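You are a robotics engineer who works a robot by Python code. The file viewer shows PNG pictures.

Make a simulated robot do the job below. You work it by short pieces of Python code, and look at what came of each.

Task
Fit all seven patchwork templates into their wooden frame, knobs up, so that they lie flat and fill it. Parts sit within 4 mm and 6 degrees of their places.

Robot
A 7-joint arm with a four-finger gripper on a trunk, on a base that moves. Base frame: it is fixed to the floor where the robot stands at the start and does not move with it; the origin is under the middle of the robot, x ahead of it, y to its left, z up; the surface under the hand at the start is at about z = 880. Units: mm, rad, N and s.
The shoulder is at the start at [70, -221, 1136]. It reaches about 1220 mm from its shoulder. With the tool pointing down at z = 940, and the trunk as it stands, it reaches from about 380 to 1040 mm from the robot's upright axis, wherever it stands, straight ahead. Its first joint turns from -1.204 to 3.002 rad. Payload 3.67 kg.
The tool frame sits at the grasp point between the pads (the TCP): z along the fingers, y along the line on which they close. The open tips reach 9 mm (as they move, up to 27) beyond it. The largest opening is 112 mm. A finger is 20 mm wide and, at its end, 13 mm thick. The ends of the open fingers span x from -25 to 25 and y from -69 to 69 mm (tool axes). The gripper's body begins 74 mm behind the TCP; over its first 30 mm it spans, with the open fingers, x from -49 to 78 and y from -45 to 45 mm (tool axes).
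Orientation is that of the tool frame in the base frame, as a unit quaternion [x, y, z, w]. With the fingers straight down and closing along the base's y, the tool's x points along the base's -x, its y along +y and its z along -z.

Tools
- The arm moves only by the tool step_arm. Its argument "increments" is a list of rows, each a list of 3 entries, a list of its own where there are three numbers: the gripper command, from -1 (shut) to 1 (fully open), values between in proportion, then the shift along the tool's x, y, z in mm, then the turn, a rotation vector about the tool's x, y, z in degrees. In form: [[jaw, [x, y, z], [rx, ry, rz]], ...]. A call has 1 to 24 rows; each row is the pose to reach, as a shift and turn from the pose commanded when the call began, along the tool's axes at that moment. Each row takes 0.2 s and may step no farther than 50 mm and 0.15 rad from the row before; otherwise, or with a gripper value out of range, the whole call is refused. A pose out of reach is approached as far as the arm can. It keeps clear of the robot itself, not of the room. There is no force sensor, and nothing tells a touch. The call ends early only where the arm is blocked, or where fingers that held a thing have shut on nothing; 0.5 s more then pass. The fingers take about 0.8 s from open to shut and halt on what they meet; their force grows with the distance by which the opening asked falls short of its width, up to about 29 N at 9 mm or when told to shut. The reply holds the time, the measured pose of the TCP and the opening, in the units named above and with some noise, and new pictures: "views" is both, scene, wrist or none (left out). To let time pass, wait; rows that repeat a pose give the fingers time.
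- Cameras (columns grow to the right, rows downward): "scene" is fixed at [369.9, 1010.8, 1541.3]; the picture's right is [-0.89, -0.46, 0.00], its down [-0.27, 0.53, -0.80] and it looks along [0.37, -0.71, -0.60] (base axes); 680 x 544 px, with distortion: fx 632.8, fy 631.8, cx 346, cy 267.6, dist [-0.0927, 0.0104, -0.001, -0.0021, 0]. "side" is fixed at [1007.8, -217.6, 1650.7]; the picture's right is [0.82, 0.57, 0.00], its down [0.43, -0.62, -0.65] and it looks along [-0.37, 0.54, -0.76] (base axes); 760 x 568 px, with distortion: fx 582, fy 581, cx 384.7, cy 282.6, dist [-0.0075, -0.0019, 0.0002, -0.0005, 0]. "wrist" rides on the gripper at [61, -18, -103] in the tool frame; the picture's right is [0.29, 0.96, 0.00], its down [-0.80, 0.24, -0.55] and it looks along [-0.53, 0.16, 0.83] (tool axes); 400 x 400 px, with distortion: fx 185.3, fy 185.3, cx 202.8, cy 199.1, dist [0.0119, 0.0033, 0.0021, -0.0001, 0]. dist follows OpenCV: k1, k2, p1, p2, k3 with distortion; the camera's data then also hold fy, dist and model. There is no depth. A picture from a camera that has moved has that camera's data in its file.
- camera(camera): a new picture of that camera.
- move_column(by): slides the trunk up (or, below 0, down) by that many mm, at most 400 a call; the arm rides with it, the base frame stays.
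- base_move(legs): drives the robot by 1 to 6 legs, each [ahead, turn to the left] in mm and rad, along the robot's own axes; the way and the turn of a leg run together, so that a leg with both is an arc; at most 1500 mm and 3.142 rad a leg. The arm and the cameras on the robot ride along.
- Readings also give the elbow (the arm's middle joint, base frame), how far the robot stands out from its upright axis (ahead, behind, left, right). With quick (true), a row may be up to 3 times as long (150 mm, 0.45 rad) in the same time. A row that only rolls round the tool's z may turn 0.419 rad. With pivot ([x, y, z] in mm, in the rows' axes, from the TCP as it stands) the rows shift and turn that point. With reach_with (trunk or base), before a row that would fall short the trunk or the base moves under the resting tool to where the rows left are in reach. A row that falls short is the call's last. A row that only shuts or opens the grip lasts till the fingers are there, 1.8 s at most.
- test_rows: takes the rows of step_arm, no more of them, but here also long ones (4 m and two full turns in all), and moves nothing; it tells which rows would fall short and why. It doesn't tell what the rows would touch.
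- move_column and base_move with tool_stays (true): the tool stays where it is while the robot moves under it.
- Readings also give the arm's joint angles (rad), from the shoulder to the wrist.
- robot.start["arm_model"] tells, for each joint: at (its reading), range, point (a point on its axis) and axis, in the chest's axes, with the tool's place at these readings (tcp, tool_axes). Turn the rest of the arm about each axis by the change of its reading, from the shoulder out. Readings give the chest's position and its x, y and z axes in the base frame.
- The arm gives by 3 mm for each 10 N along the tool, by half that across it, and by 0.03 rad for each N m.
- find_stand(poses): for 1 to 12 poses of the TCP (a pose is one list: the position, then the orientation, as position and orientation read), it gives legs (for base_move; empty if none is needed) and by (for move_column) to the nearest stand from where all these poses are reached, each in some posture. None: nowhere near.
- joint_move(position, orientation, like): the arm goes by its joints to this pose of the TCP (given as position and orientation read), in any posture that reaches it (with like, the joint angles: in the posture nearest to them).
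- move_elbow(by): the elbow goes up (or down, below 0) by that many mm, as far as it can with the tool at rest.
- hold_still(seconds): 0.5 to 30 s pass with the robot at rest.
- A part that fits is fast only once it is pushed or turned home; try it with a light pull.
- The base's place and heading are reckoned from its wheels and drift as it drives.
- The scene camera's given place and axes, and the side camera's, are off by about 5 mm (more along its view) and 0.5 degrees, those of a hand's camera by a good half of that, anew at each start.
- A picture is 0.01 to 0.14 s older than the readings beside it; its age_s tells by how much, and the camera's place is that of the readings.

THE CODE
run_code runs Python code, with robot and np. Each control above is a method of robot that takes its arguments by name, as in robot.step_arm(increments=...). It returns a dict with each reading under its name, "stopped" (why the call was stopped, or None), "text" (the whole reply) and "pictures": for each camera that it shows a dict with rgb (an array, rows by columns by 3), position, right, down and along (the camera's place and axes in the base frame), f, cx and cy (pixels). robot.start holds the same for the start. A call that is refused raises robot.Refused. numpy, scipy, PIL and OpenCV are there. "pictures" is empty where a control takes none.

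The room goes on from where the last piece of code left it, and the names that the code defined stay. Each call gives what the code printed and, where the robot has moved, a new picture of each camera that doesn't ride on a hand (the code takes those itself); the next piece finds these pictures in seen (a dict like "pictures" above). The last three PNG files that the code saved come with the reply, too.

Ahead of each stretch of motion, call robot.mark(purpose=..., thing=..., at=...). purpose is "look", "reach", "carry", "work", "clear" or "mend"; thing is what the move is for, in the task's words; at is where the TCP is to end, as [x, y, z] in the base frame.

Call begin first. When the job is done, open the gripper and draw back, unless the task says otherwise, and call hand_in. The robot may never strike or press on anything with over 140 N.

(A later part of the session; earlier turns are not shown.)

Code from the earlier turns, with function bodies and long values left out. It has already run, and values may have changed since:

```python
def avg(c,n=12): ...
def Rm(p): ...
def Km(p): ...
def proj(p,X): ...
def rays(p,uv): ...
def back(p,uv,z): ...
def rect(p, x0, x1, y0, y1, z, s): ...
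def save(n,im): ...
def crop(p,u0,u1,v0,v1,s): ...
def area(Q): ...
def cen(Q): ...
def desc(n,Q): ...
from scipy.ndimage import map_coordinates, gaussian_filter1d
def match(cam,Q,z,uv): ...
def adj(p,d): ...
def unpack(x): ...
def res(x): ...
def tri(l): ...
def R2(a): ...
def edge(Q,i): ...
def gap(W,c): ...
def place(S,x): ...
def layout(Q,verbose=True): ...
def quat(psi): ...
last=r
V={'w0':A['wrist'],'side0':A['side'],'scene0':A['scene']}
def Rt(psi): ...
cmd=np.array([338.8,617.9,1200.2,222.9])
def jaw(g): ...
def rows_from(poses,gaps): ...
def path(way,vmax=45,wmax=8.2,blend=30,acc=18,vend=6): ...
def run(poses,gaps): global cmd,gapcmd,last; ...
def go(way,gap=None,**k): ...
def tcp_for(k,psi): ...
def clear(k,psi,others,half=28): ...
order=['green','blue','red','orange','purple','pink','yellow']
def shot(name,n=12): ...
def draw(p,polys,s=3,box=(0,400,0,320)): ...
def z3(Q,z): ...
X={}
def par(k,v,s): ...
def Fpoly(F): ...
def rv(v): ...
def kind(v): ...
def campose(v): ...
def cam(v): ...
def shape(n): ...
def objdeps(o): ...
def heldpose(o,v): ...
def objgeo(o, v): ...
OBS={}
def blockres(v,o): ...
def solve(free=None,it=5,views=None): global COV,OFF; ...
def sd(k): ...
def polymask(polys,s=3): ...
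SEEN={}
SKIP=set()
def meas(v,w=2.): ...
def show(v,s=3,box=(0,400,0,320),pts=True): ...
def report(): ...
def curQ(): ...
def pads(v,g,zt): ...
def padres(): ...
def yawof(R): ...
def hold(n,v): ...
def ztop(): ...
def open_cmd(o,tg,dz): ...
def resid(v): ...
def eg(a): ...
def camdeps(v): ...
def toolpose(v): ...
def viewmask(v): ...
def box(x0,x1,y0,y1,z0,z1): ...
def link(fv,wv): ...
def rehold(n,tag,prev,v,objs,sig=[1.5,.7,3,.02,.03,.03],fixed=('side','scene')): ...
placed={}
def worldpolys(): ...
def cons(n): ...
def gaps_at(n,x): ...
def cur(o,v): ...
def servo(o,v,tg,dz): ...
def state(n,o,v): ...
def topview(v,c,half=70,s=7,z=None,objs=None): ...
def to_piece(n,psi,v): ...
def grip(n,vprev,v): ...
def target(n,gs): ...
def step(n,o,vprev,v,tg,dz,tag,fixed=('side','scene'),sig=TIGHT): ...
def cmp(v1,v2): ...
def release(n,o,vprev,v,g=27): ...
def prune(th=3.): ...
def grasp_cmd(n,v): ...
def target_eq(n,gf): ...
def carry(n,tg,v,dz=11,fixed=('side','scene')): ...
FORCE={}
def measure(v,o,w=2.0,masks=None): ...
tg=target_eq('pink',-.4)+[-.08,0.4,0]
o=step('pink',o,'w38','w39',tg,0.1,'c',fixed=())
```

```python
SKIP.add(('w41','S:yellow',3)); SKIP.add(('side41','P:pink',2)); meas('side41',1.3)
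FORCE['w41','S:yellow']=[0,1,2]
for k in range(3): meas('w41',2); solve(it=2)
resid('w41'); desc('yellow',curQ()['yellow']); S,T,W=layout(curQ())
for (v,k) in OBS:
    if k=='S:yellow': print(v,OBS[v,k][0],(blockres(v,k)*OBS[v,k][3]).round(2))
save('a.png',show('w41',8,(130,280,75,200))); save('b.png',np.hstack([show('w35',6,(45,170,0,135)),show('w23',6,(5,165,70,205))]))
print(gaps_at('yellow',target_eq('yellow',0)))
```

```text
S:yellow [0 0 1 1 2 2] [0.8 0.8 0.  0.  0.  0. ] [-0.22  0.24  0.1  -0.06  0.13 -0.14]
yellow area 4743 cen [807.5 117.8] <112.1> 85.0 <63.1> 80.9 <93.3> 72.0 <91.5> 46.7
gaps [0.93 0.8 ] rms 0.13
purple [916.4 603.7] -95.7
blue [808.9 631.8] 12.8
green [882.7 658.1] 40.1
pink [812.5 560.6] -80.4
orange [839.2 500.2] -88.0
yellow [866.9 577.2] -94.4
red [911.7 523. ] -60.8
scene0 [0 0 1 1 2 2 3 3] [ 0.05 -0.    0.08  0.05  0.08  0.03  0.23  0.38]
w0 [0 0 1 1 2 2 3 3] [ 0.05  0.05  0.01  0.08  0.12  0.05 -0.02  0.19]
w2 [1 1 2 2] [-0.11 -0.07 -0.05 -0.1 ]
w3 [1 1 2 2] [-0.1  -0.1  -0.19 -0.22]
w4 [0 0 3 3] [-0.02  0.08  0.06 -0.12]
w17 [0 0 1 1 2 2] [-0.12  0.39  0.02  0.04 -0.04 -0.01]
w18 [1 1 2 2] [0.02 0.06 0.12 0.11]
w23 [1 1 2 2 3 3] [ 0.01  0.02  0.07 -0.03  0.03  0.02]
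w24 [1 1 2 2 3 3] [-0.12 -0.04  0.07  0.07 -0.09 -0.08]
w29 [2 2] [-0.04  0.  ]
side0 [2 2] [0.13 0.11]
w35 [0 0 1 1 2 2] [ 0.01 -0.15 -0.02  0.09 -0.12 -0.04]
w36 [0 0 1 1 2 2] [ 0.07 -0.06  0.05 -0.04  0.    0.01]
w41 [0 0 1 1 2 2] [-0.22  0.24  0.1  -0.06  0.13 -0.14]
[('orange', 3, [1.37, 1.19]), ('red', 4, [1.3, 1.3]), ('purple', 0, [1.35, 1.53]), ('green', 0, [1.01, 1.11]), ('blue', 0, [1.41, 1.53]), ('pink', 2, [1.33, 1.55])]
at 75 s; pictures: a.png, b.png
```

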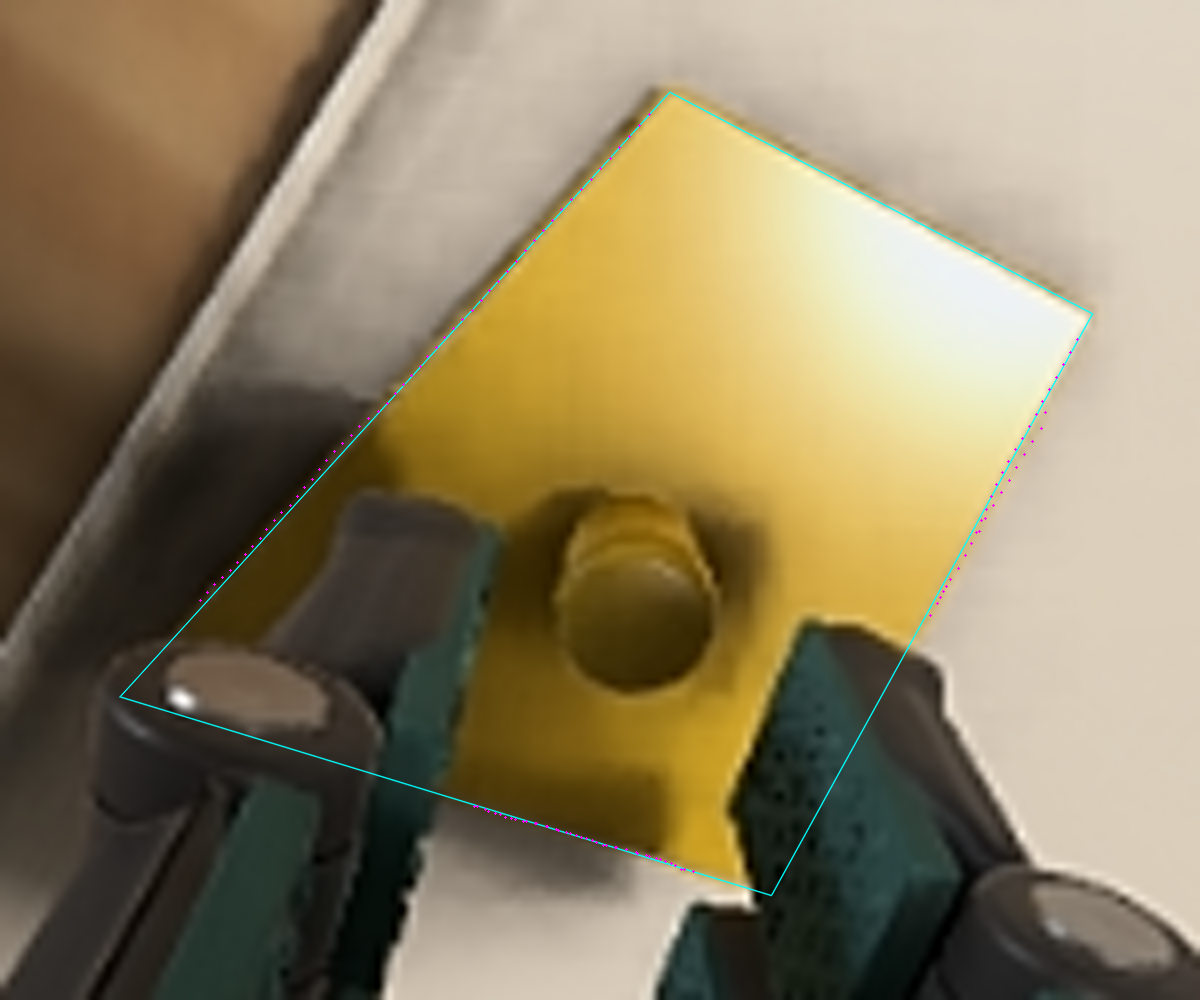

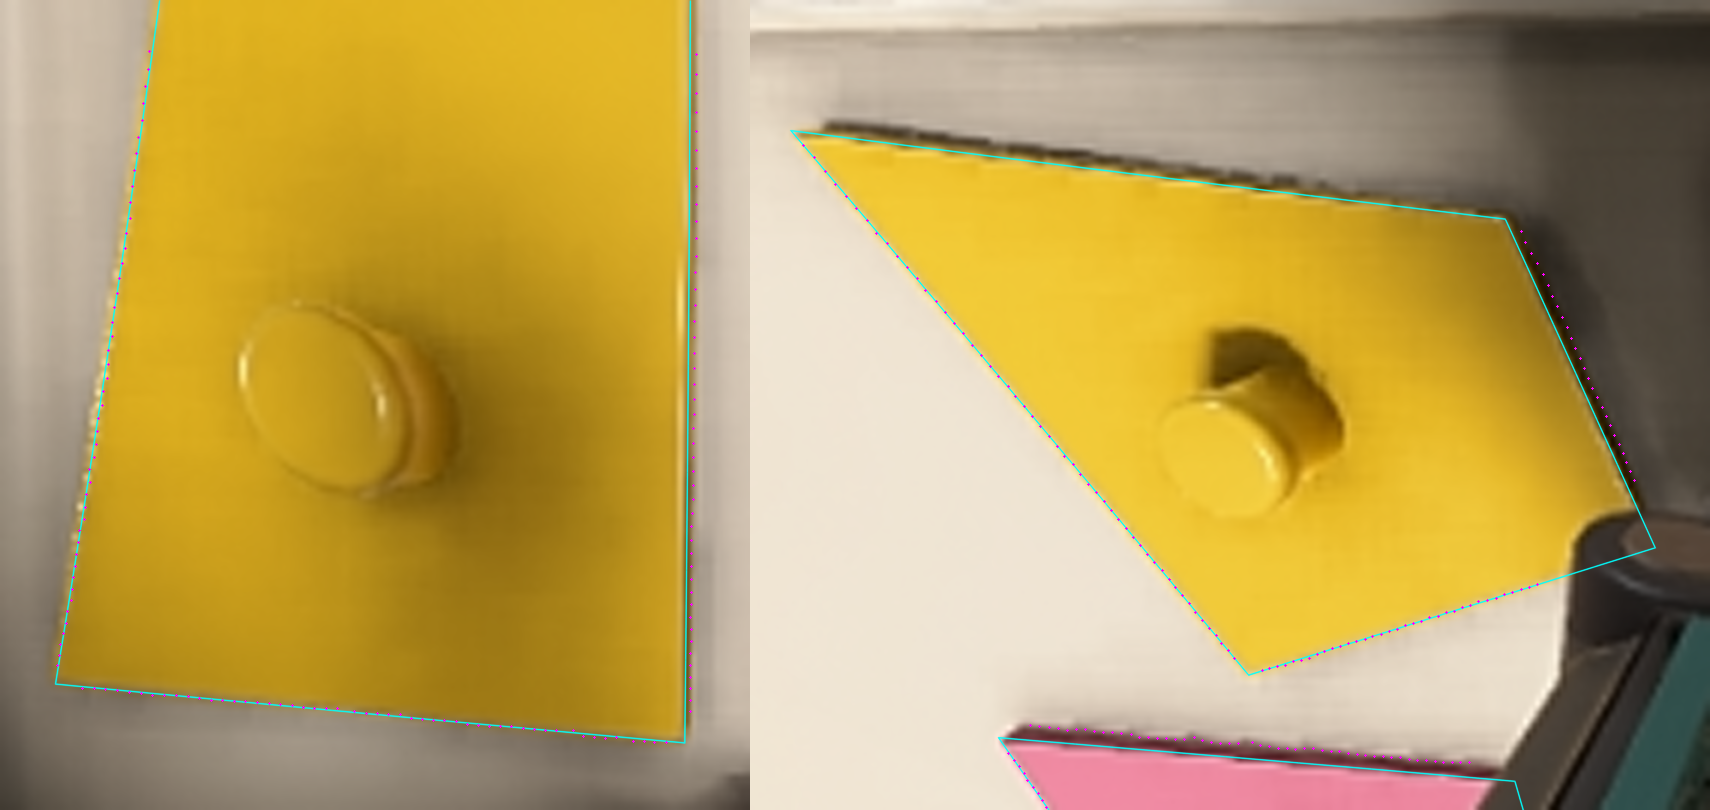

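```python
def profile(v,o,i,lev=0,s0=.15,s1=.85,rng=3,stp=.25):
    p=cam(v); Q,dn=objgeo(o,v); a,b=Q[i]+lev*dn,Q[(i+1)%len(Q)]+lev*dn; t=(b-a)/np.linalg.norm(b-a); n=np.array([t[1],-t[0],0])
    ds=np.arange(-rng,rng+.01,stp); G=proj(p,a+np.linspace(s0,s1,40)[:,None,None]*(b-a)+ds[None,:,None]*n)
    return ds,np.stack([map_coordinates(p['rgb'][...,c],[G[...,1],G[...,0]],order=1).mean(0) for c in range(3)],-1)
for s0,s1 in [(.03,.2),(.25,.42)]:
    ds,pr=profile('w41','S:yellow',0,1,s0,s1,2.5,.5); print(np.c_[ds,pr].round(1).T)
MAN={}
_measure3=measure
def measure(v,o,w=2.0,masks=None):
    _measure3(v,o,w,masks)
    if (v,o) in MAN:
        out=(list(zip(*OBS[v,o])) if (v,o) in OBS else [])+MAN[v,o]; OBS[v,o]=[np.array(z) for z in zip(*out)]
def man(v,o,i,lev,uv,sg=.15):
    p=cam(v); rr=rays(p,uv)@Rm(p).T; MAN.setdefault((v,o),[]).extend([(i,lev,q/q[2],sg,0.) for q in rr]); SKIP.add((v,o,i))
FORCE['w41','S:yellow']=[1,2]
man('w41','S:yellow',0,1.,(np.array([(645,100),(452,316)])+.5)/8-.5+[130,75])
man('w41','S:yellow',3,1.,(np.array([(700,96),(1070,290)])+.5)/8-.5+[130,75],.25)
for v in ['w35','w36']: SKIP.add((v,'S:yellow',0)); meas(v,1.3)
meas('w41',1.3); solve(it=2); resid('w41'); desc('yellow',curQ()['yellow'])
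FORCE['w42','H:yellow']=[1,2]
grip('yellow','w41','w42'); resid('w42')
tg=target_eq('yellow',0); print(gaps_at('yellow',tg))
o=carry('yellow',tg,'w43',dz=8.5,fixed=()); print(last['elbow'])
resid('w43')
save('a.png',show('w43'))
save('b.png',cmp('w42','w43'))
save('c.png',np.hstack([show('w42',5,(125,295,70,230)),show('w43',5,(125,295,70,230))]))
```

```text
[[ -2.5  -2.   -1.5  -1.   -0.5   0.    0.5   1.    1.5   2.    2.5]
 [222.4 222.2 222.2 218.9 197.4 157.  133.8 143.1 164.6 175.8 179.6]
 [183.2 183.  183.9 182.9 165.8 131.5 114.3 127.9 151.6 163.3 167.1]
 [ 79.3  78.5  80.8  86.2  83.5  69.9  73.8 102.7 134.3 148.6 152.5]]
[[ -2.5  -2.   -1.5  -1.   -0.5   0.    0.5   1.    1.5   2.    2.5]
 [192.7 191.8 190.2 187.1 171.4 140.8 118.7 121.3 137.7 149.7 155.5]
 [152.2 152.  152.3 152.6 142.2 117.9 101.5 107.9 126.3 138.9 144.5]
 [ 42.9  44.5  50.1  61.5  68.4  64.6  66.8  85.8 110.5 125.1 130.9]]
S:yellow [1 1 2 2 0 0 3 3] [0. 0. 0. 0. 1. 1. 1. 1.] [ 0.16  0.01  0.34 -0.26  0.05 -0.05  0.1   0.09]
yellow area 4762 cen [807.5 117.7] <112.1> 85.0 <63.1> 81.0 <93.3> 72.1 <91.5> 46.9
t 76.8 cmd [818.65 126.21 922.37 212.  ] read [819.1, 127.7, 920.8] [-0.276, 0.961, 0.0, -0.001] gap 15.6 q [2.599, 1.546, 0.546, 2.244, -1.55, -1.56, 0.878] chest z 1136.0
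(np.float64(0.5819892462418721), np.float64(0.28551804572282447)) H:yellow [13.61  0.27 34.52] [-31.97  -0.01  -0.13] off [ 0.11 -0.67 -0.13]
H:yellow [1 1 2 2] [0. 0. 0. 0.] [-0.03  0.03  0.05 -0.05]
[('orange', 3, [1.33, 1.15]), ('red', 4, [1.26, 1.26]), ('purple', 0, [1.24, 1.44]), ('green', 0, [0.98, 1.08]), ('blue', 0, [1.38, 1.51]), ('pink', 2, [1.27, 1.42])]
t 80.6 cmd [873.28 564.45 939.35 117.55] read [873.7, 566.5, 938.3] [0.516, 0.857, 0.001, 0.0] gap 15.6 q [2.11, 0.476, 0.744, 1.515, -1.005, -1.108, 2.532] chest z 1137.3
(np.float64(0.5920008381286802), np.float64(0.29078296624384253)) H:yellow:a [13.7   0.05 33.94] [-31.97  -0.13  -0.25] sd [0.139 0.131 0.476 0.003 0.005 0.005] off [ 0.57  0.51 -0.76] dv [ 1.1361 -0.452  -0.7878 -0.0015  0.001   0.0005]
at [867.53 577.14] -94.14 dz 8.73 corners dz [8.6 8.9 8.8 8.6] [('orange', 3, [0.63, 0.71]), ('red', 4, [0.83, 0.99]), ('purple', 0, [0.74, 0.62]), ('green', 0, [1.22, 1.39]), ('blue', 0, [1.67, 1.94]), ('pink', 2, [2.46, 2.26])]
[786.8, 134.9, 1359.8]
F [0 0 2 2 3 3 4 4] [0 0 0 0 0 0 0 0] [-0.01 -0.08 -0.07  0.28  0.12 -0.15 -0.07  0.1 ]
P:green [0 0] [0. 0.] [0.02 0.05]
P:blue [0 0] [0. 0.] [0.02 0.31]
P:purple [3 3] [0.95 0.95] [0.2  0.16]
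P:pink [2 2] [0. 0.] [-0.03 -0.08]
H:yellow:a [0 0 1 1 2 2 3 3] [0.95 0.95 0.   0.   0.   0.   0.95 0.95] [-0.04  0.02  0.1   0.09 -0.   -0.03 -0.03  0.06]
at 81 s; pictures: scene, side, a.png, b.png, c.png
```

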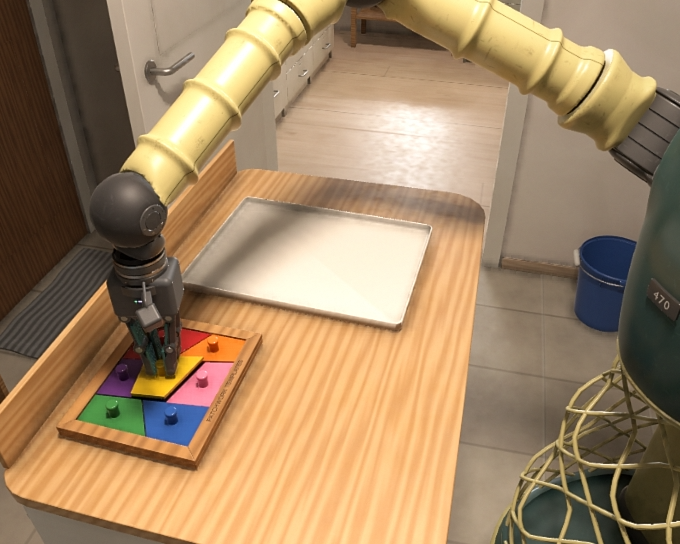

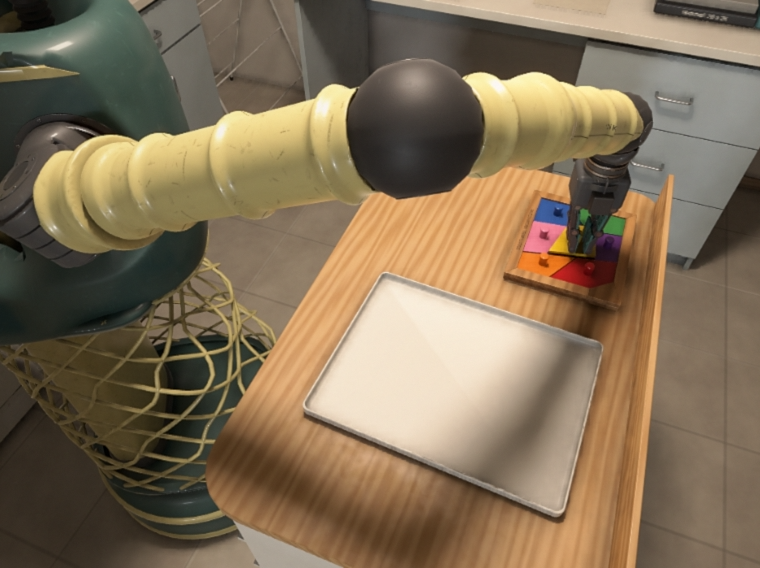

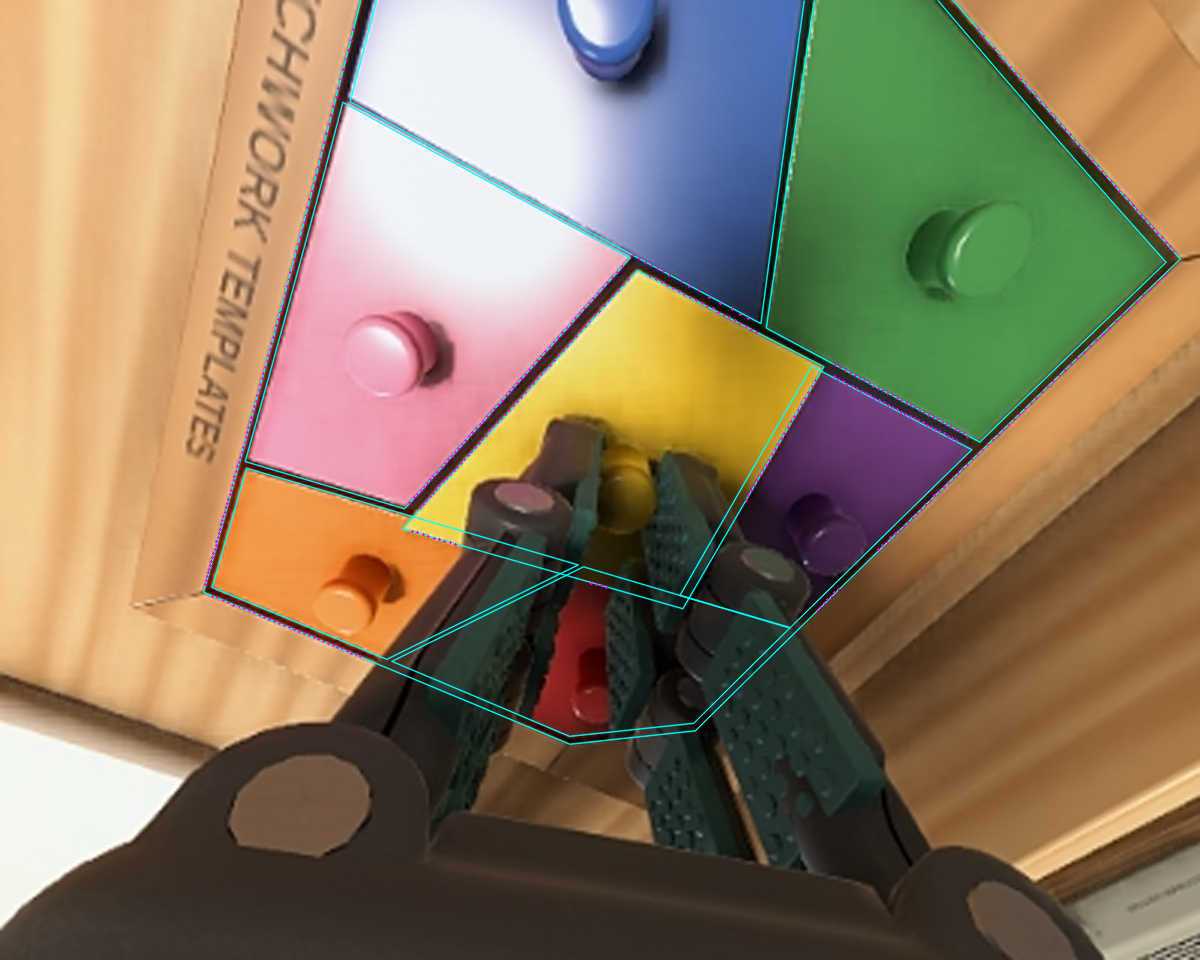

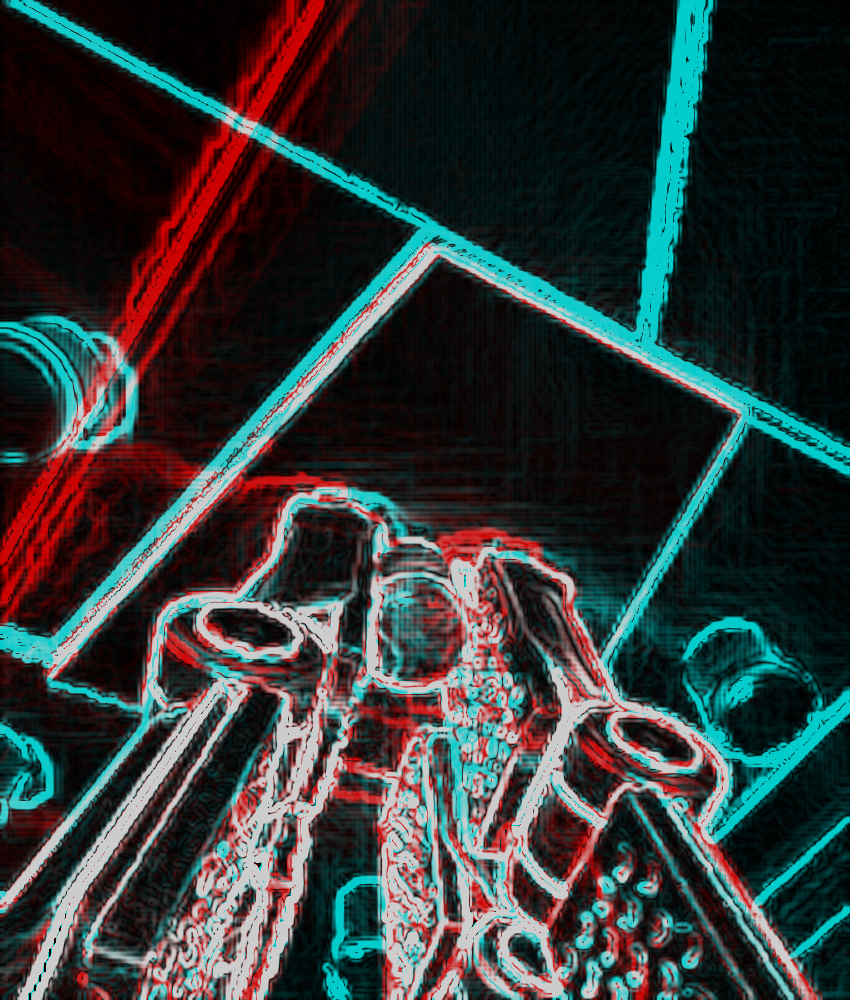

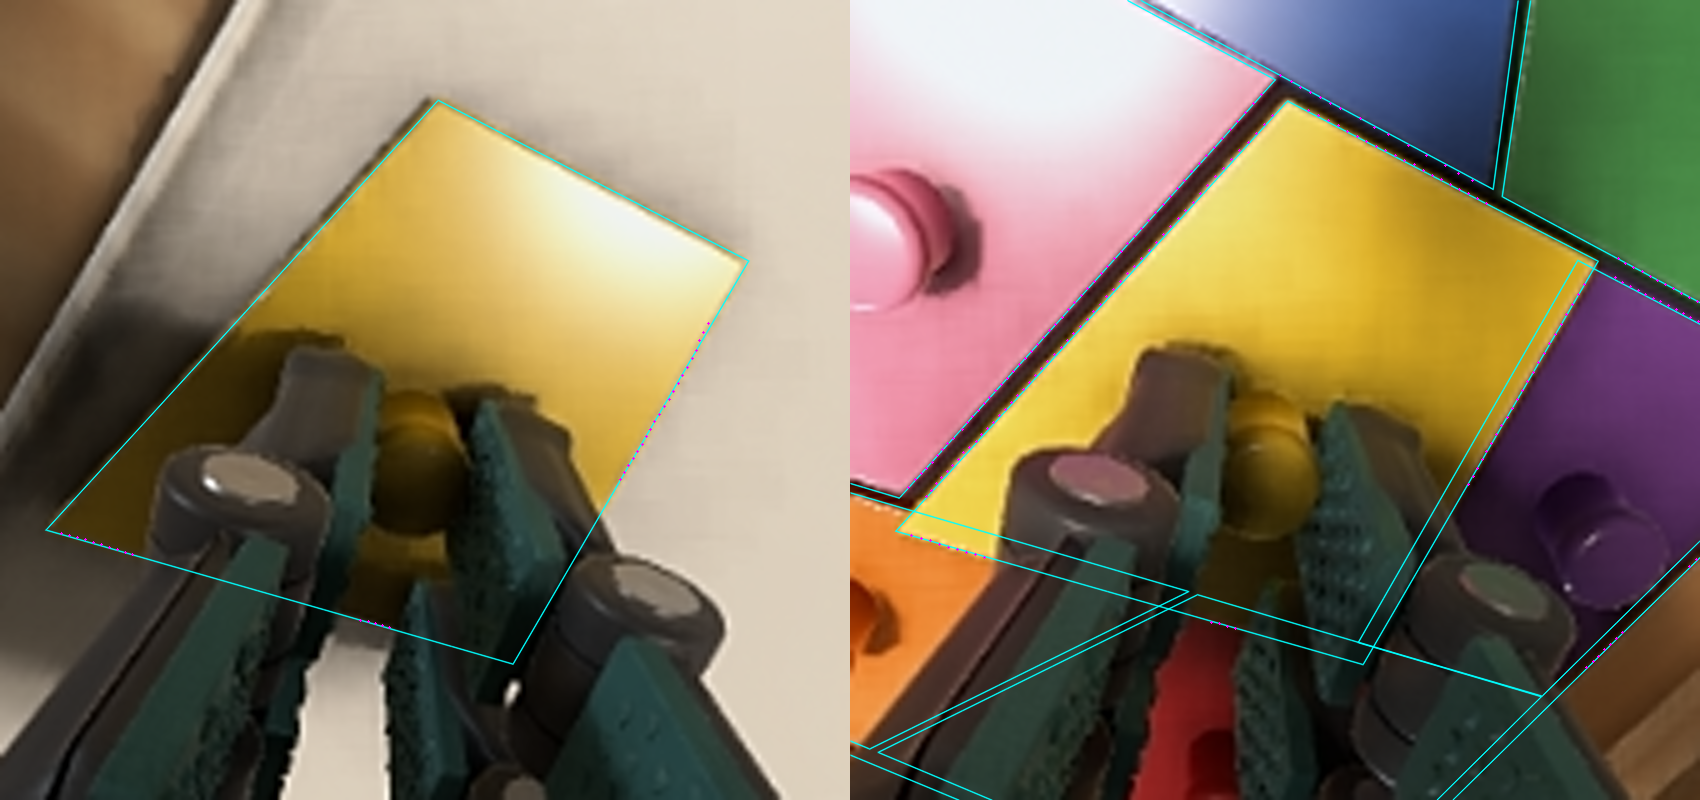

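```python
x,z=cur(o,'w43'); tg=x+[-.2,.3,np.radians(-.08)]
o=step('yellow',o,'w43','w44',tg,1.0,'b',fixed=())
resid('w44')
save('a.png',topview('w44',[867,585])); save('b.png',cmp('w43','w44'))
V['scene44']=avg('scene',4); V['side44']=avg('side',4)
save('c.png',np.hstack([crop(V['scene44'],100,230,320,440,7),crop(V['side44'],525,625,180,300,7)]))
```

```text
step [-0.22  0.29 -7.73 -0.08]
t 81.8 cmd [873.06 564.74 931.62 117.47] read [873.8, 567.2, 930.1] [0.52, 0.854, 0.0, 0.001] gap 15.6 q [2.105, 0.473, 0.737, 1.515, -1.005, -1.096, 2.543] chest z 1137.3
(np.float64(0.5918936761905811), np.float64(0.29613782830658664)) H:yellow:b [13.7   0.05 33.94] [-31.97  -0.13  -0.25] sd [0.17  0.165 0.485 0.003 0.005 0.005] off [ 0.17  0.67 -0.28] dv [ 0.7179 -0.3718  0.0075  0.0001  0.0003  0.    ]
at [867.04 577.64] -94.61 dz 1.47 corners dz [1.3 1.6 1.6 1.3] [('orange', 3, [1.69, 1.36]), ('red', 4, [1.47, 1.38]), ('purple', 0, [0.69, 1.16]), ('green', 0, [0.86, 0.91]), ('blue', 0, [1.18, 1.19]), ('pink', 2, [1.53, 2.04])]
F [0 0 2 2 3 3 4 4] [0 0 0 0 0 0 0 0] [ 0.05 -0.06 -0.05  0.12  0.11 -0.18 -0.01  0.06]
P:green [0 0] [0. 0.] [ 0.02 -0.02]
P:purple [3 3] [0.95 0.95] [0.09 0.09]
at 82 s; pictures: scene, side, a.png, b.png, c.png
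```

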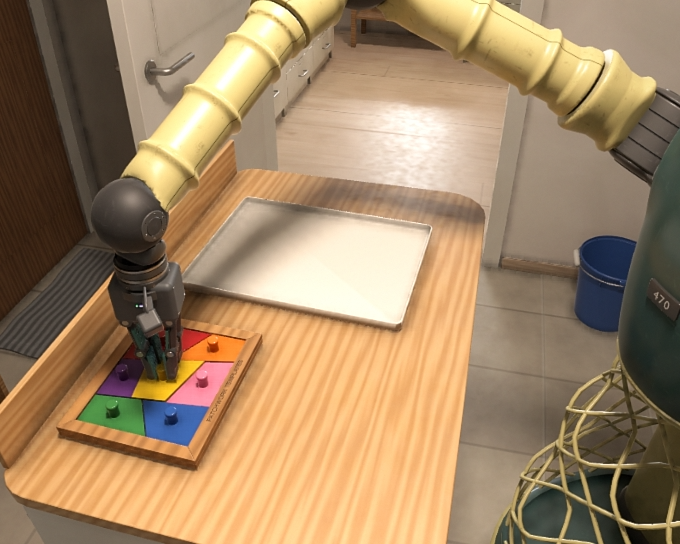

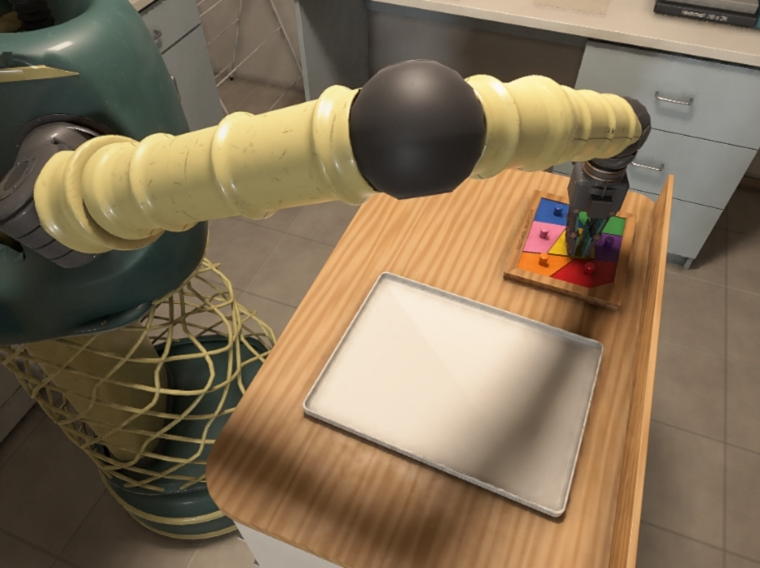

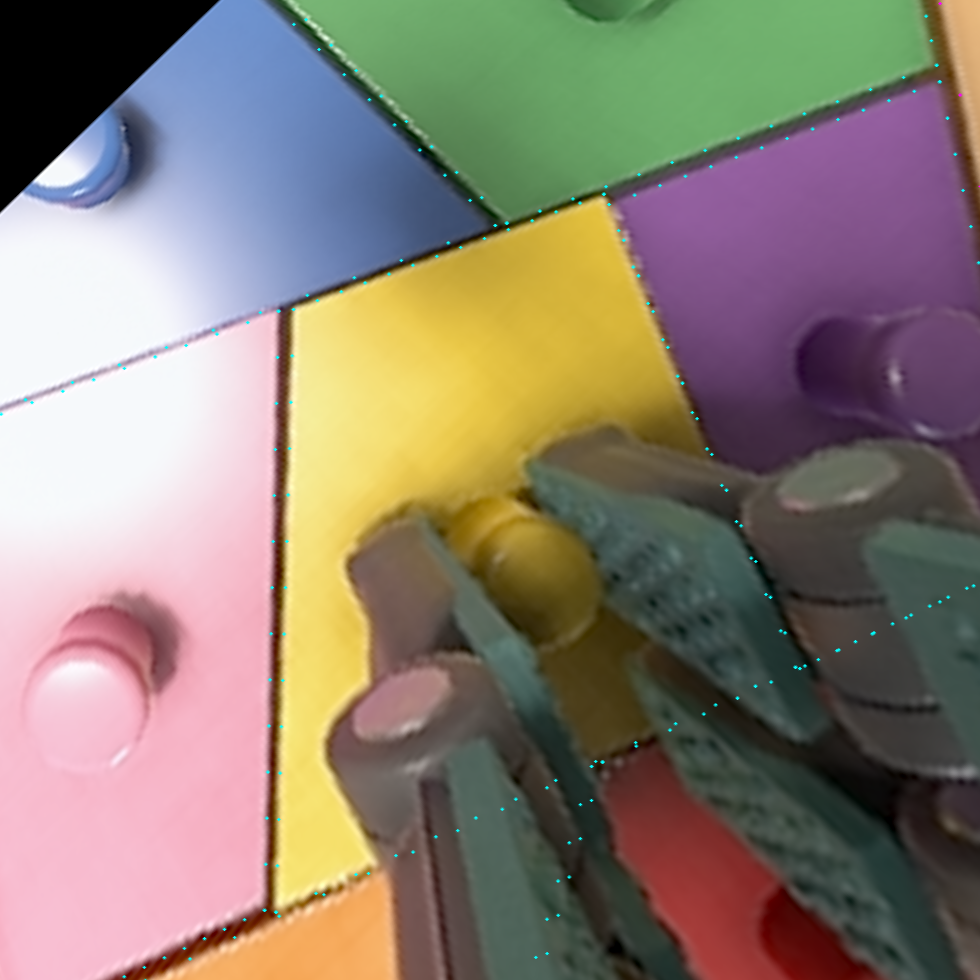

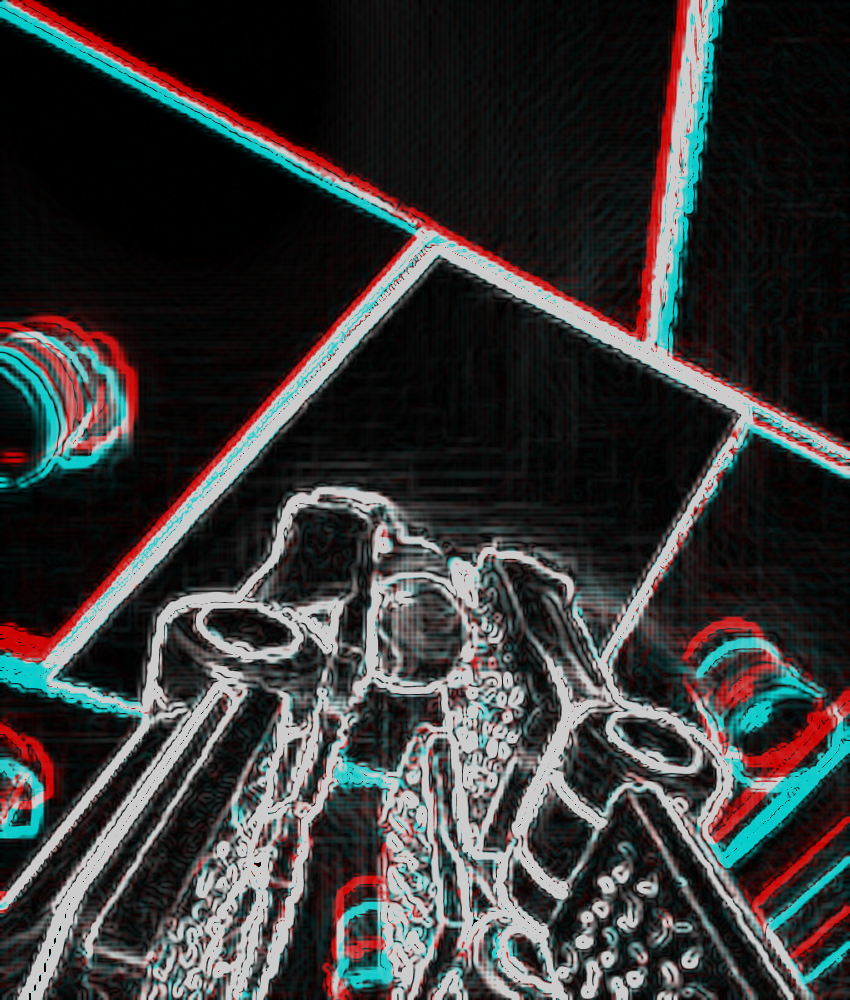

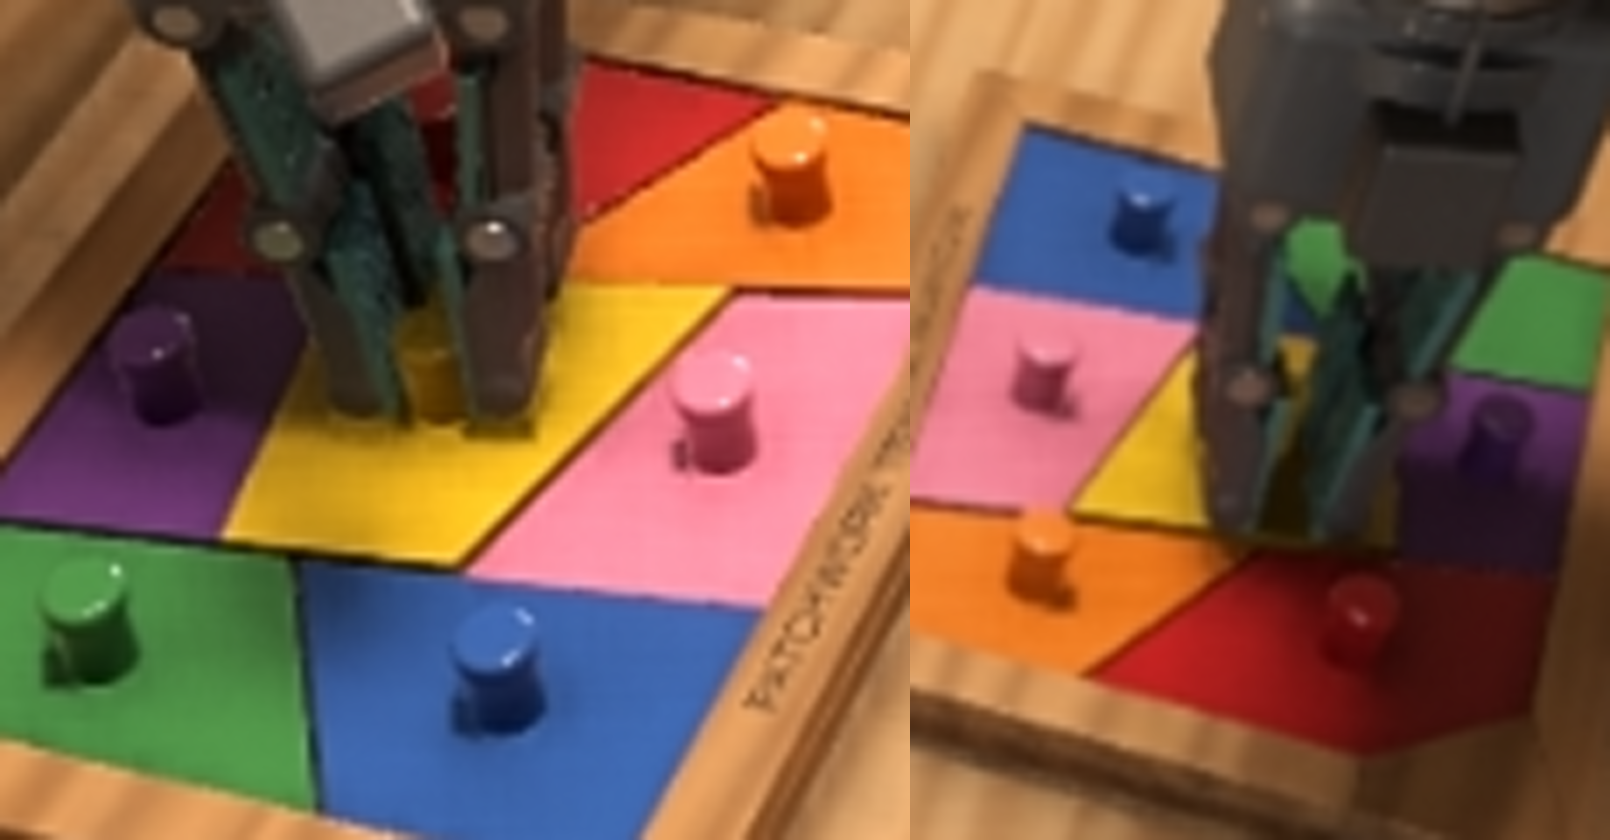

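```python
release('yellow',o,'w44','w45')
save('a.png',topview('w45',[867,585]))
robot.mark(purpose='clear',thing='patchwork templates in their frame',at=[800,500,1090])
ps=path([cmd+[0,0,85,0],[800,500,1090,135]],blend=35,vmax=35)
run(ps,[27 if q[2]<985 else 112 for q in ps])
shot('w46'); V['scene46']=avg('scene',6); V['side46']=avg('side',6)
save('b.png',np.hstack([crop(V['scene46'],55,270,305,475,5),crop(V['side46'],500,640,160,330,5)]))
save('c.png',crop(V['w46'],0,400,0,320,3))
```

```text
t 82.5 cmd [873.06 564.74 930.15 117.47] read [873.5, 565.8, 929.2] [0.52, 0.854, 0.0, 0.001] gap 27.1 q [2.103, 0.471, 0.735, 1.515, -1.005, -1.093, 2.543] chest z 1137.3
released yellow [867.035 577.639  -1.651] [('orange', 3, [1.7, 1.38]), ('red', 4, [1.48, 1.4]), ('purple', 0, [0.66, 1.11]), ('green', 0, [0.85, 0.9]), ('blue', 0, [1.17, 1.18]), ('pink', 2, [1.56, 2.08])]
t 84.6 cmd [ 800.  500. 1090.  135.] read [799.8, 500.9, 1090.6] [0.382, 0.924, 0.001, 0.002] gap 112.0 q [2.353, 0.595, 0.817, 1.74, -0.974, -1.274, 2.342] chest z 1137.2
at 85 s; pictures: scene, side, a.png, b.png, c.png
```

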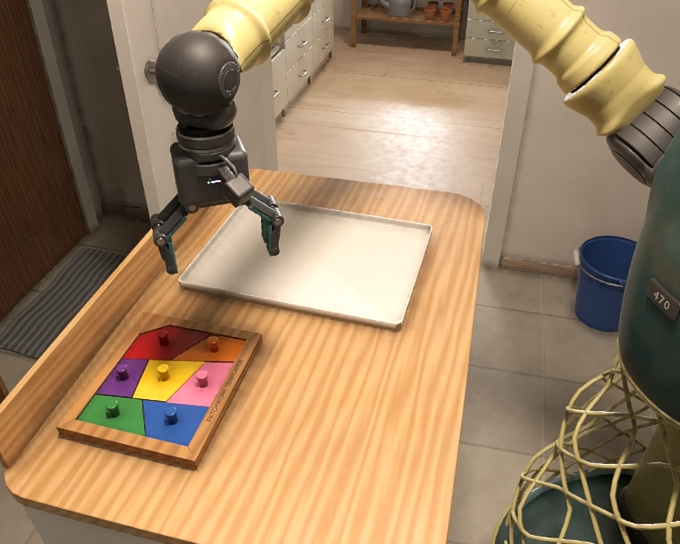

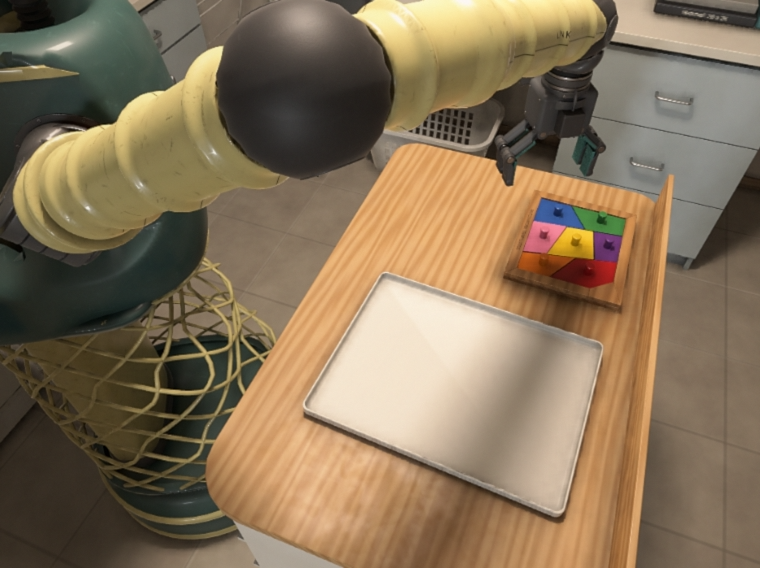

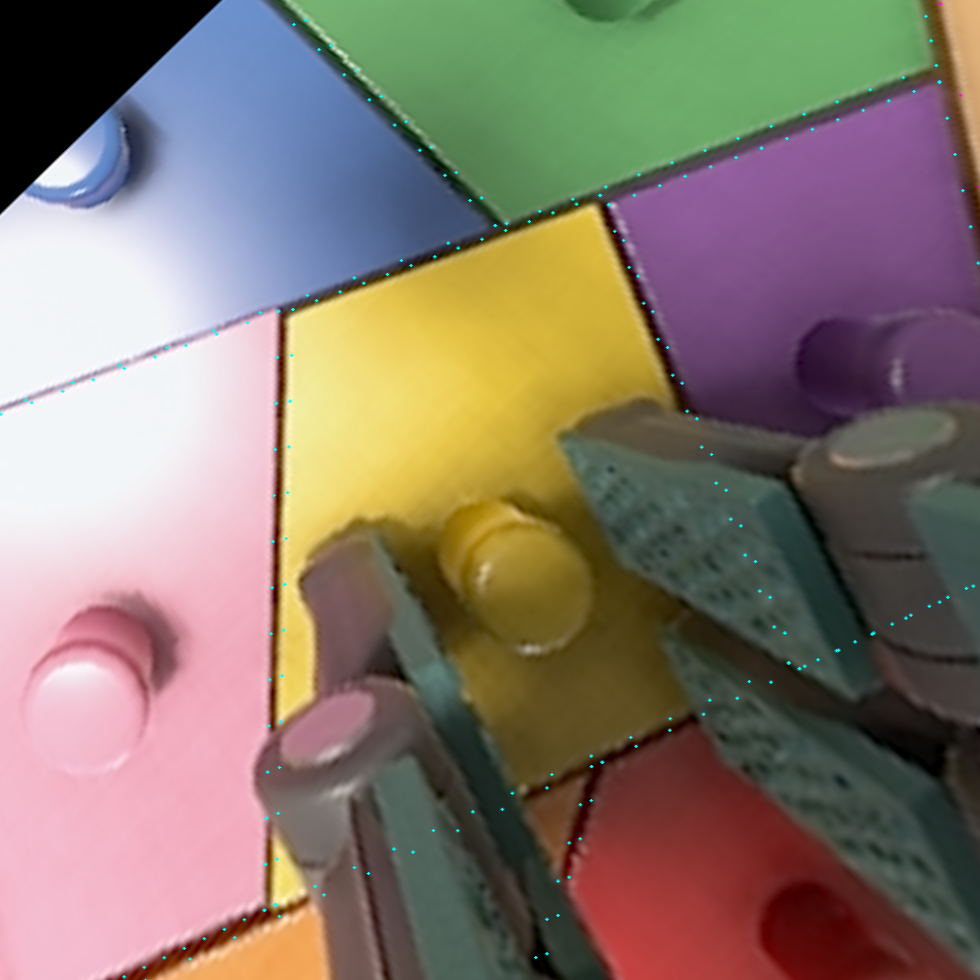

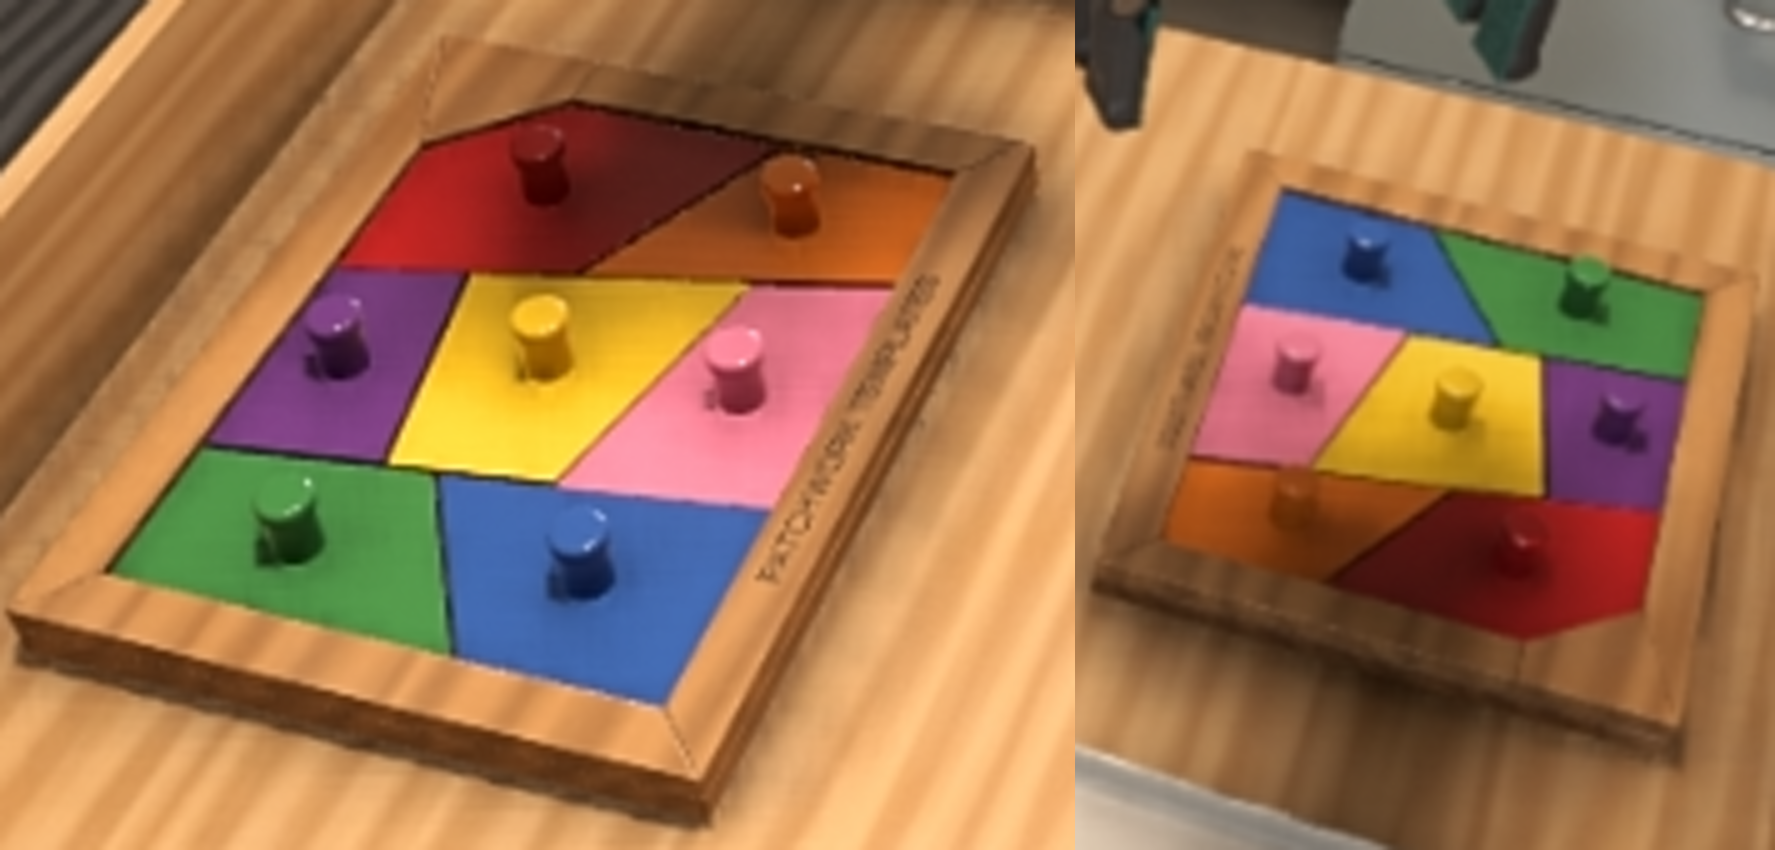

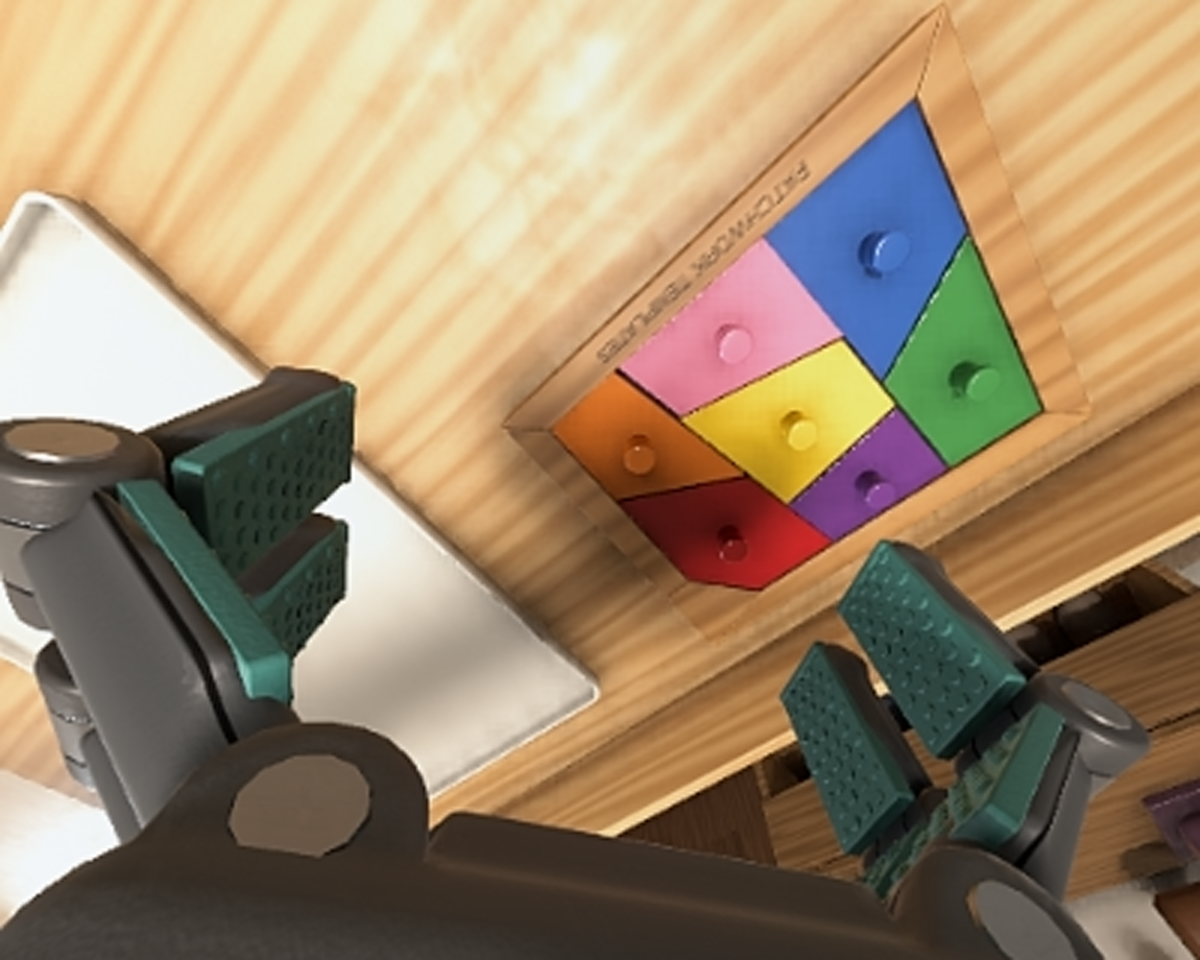

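```python
FORCE['w45','P:yellow']=[0,1,2,3]; meas('w45',1.3); solve(it=2)
S,T,W=layout(curQ(),False)
for n in order:
    d=X['P:'+n]-T[n]; print(n,'offset mm %.1f  deg %.1f'%(np.hypot(*d[:2]),np.degrees(d[2])))
for n,a,b in [('yellow',(539,312),(1457,383)),('pink',(734,343),(1298,351)),('purple',(332,312),(1622,403)),('green',(285,496),(1588,272)),('blue',(578,527),(1367,242)),('orange',(790,171),(1294,483)),('red',(538,143),(1524,533))]:
    print(n,tri([(cam('scene46'),(np.array(a)+.5)/5-.5+[55,305]),(cam('side46'),(np.array(b)-[1075,0]+.5)/5-.5+[500,160])]).round(1),X['P:'+n][:2].round(1))
save('a.png',np.hstack([rect(cam(v),735,990,435,725,ztop(),2.3) for v in ['w46','scene46','side46']]))
```

```text
green offset mm 1.2  deg -0.3
blue offset mm 0.5  deg 0.2
red offset mm 0.4  deg 0.0
orange offset mm 0.5  deg 0.2
purple offset mm 1.3  deg -0.1
pink offset mm 0.8  deg 0.1
yellow offset mm 0.5  deg 0.1
yellow [866.3 575.7 915.3] [866.6 576.8]
pink [812.5 559.7 914.4] [811.7 560.9]
purple [918.2 601.2 913.7] [917.3 602.8]
green [883.  658.4 914.8] [883.6 658.8]
blue [809.2 629.9 913.3] [809.  632.4]
orange [838.9 497.8 915. ] [839.  499.8]
red [912.6 521.1 913.9] [912.  522.9]
at 85 s; pictures: a.png
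```

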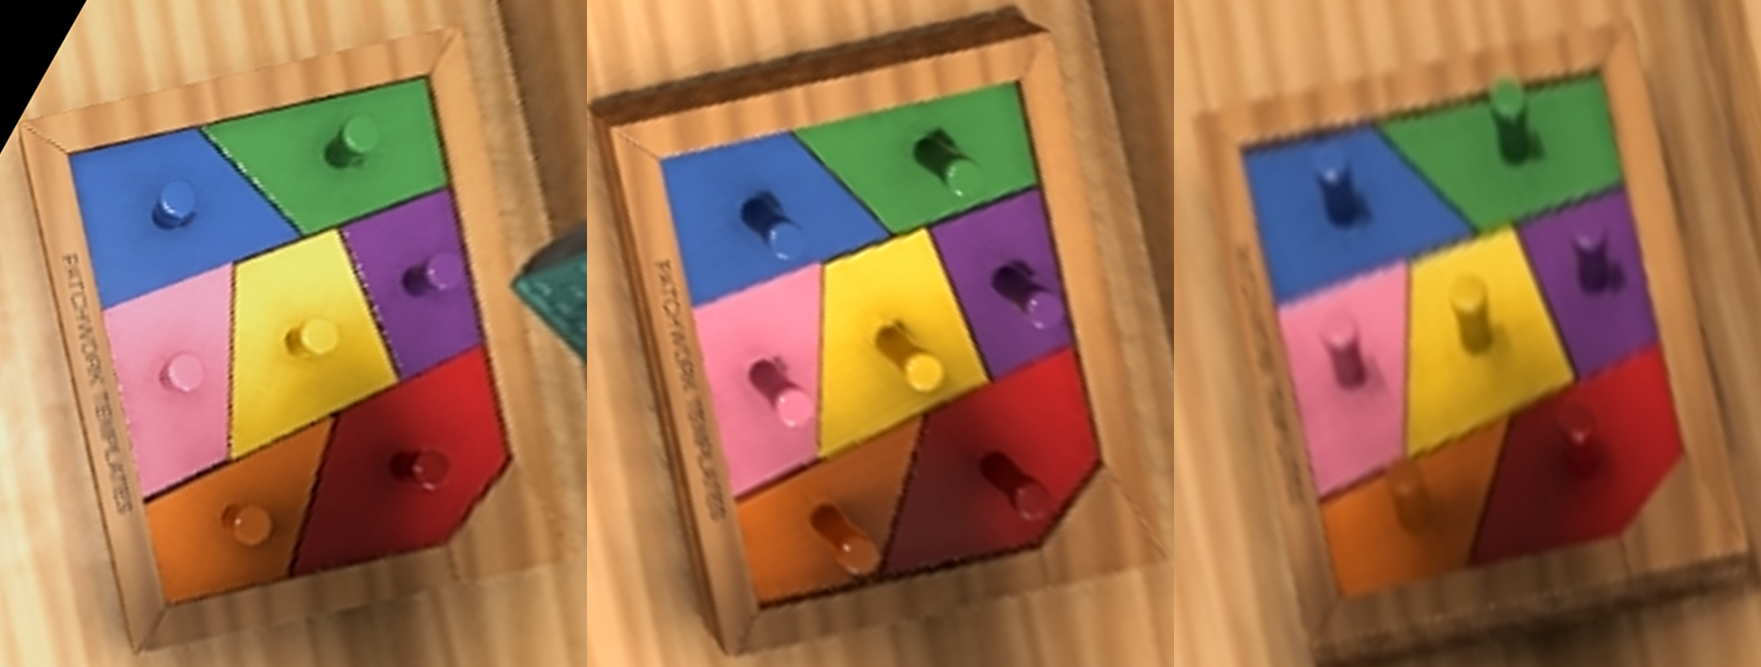

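Request:
hand_in()

```text
Handed in.
```

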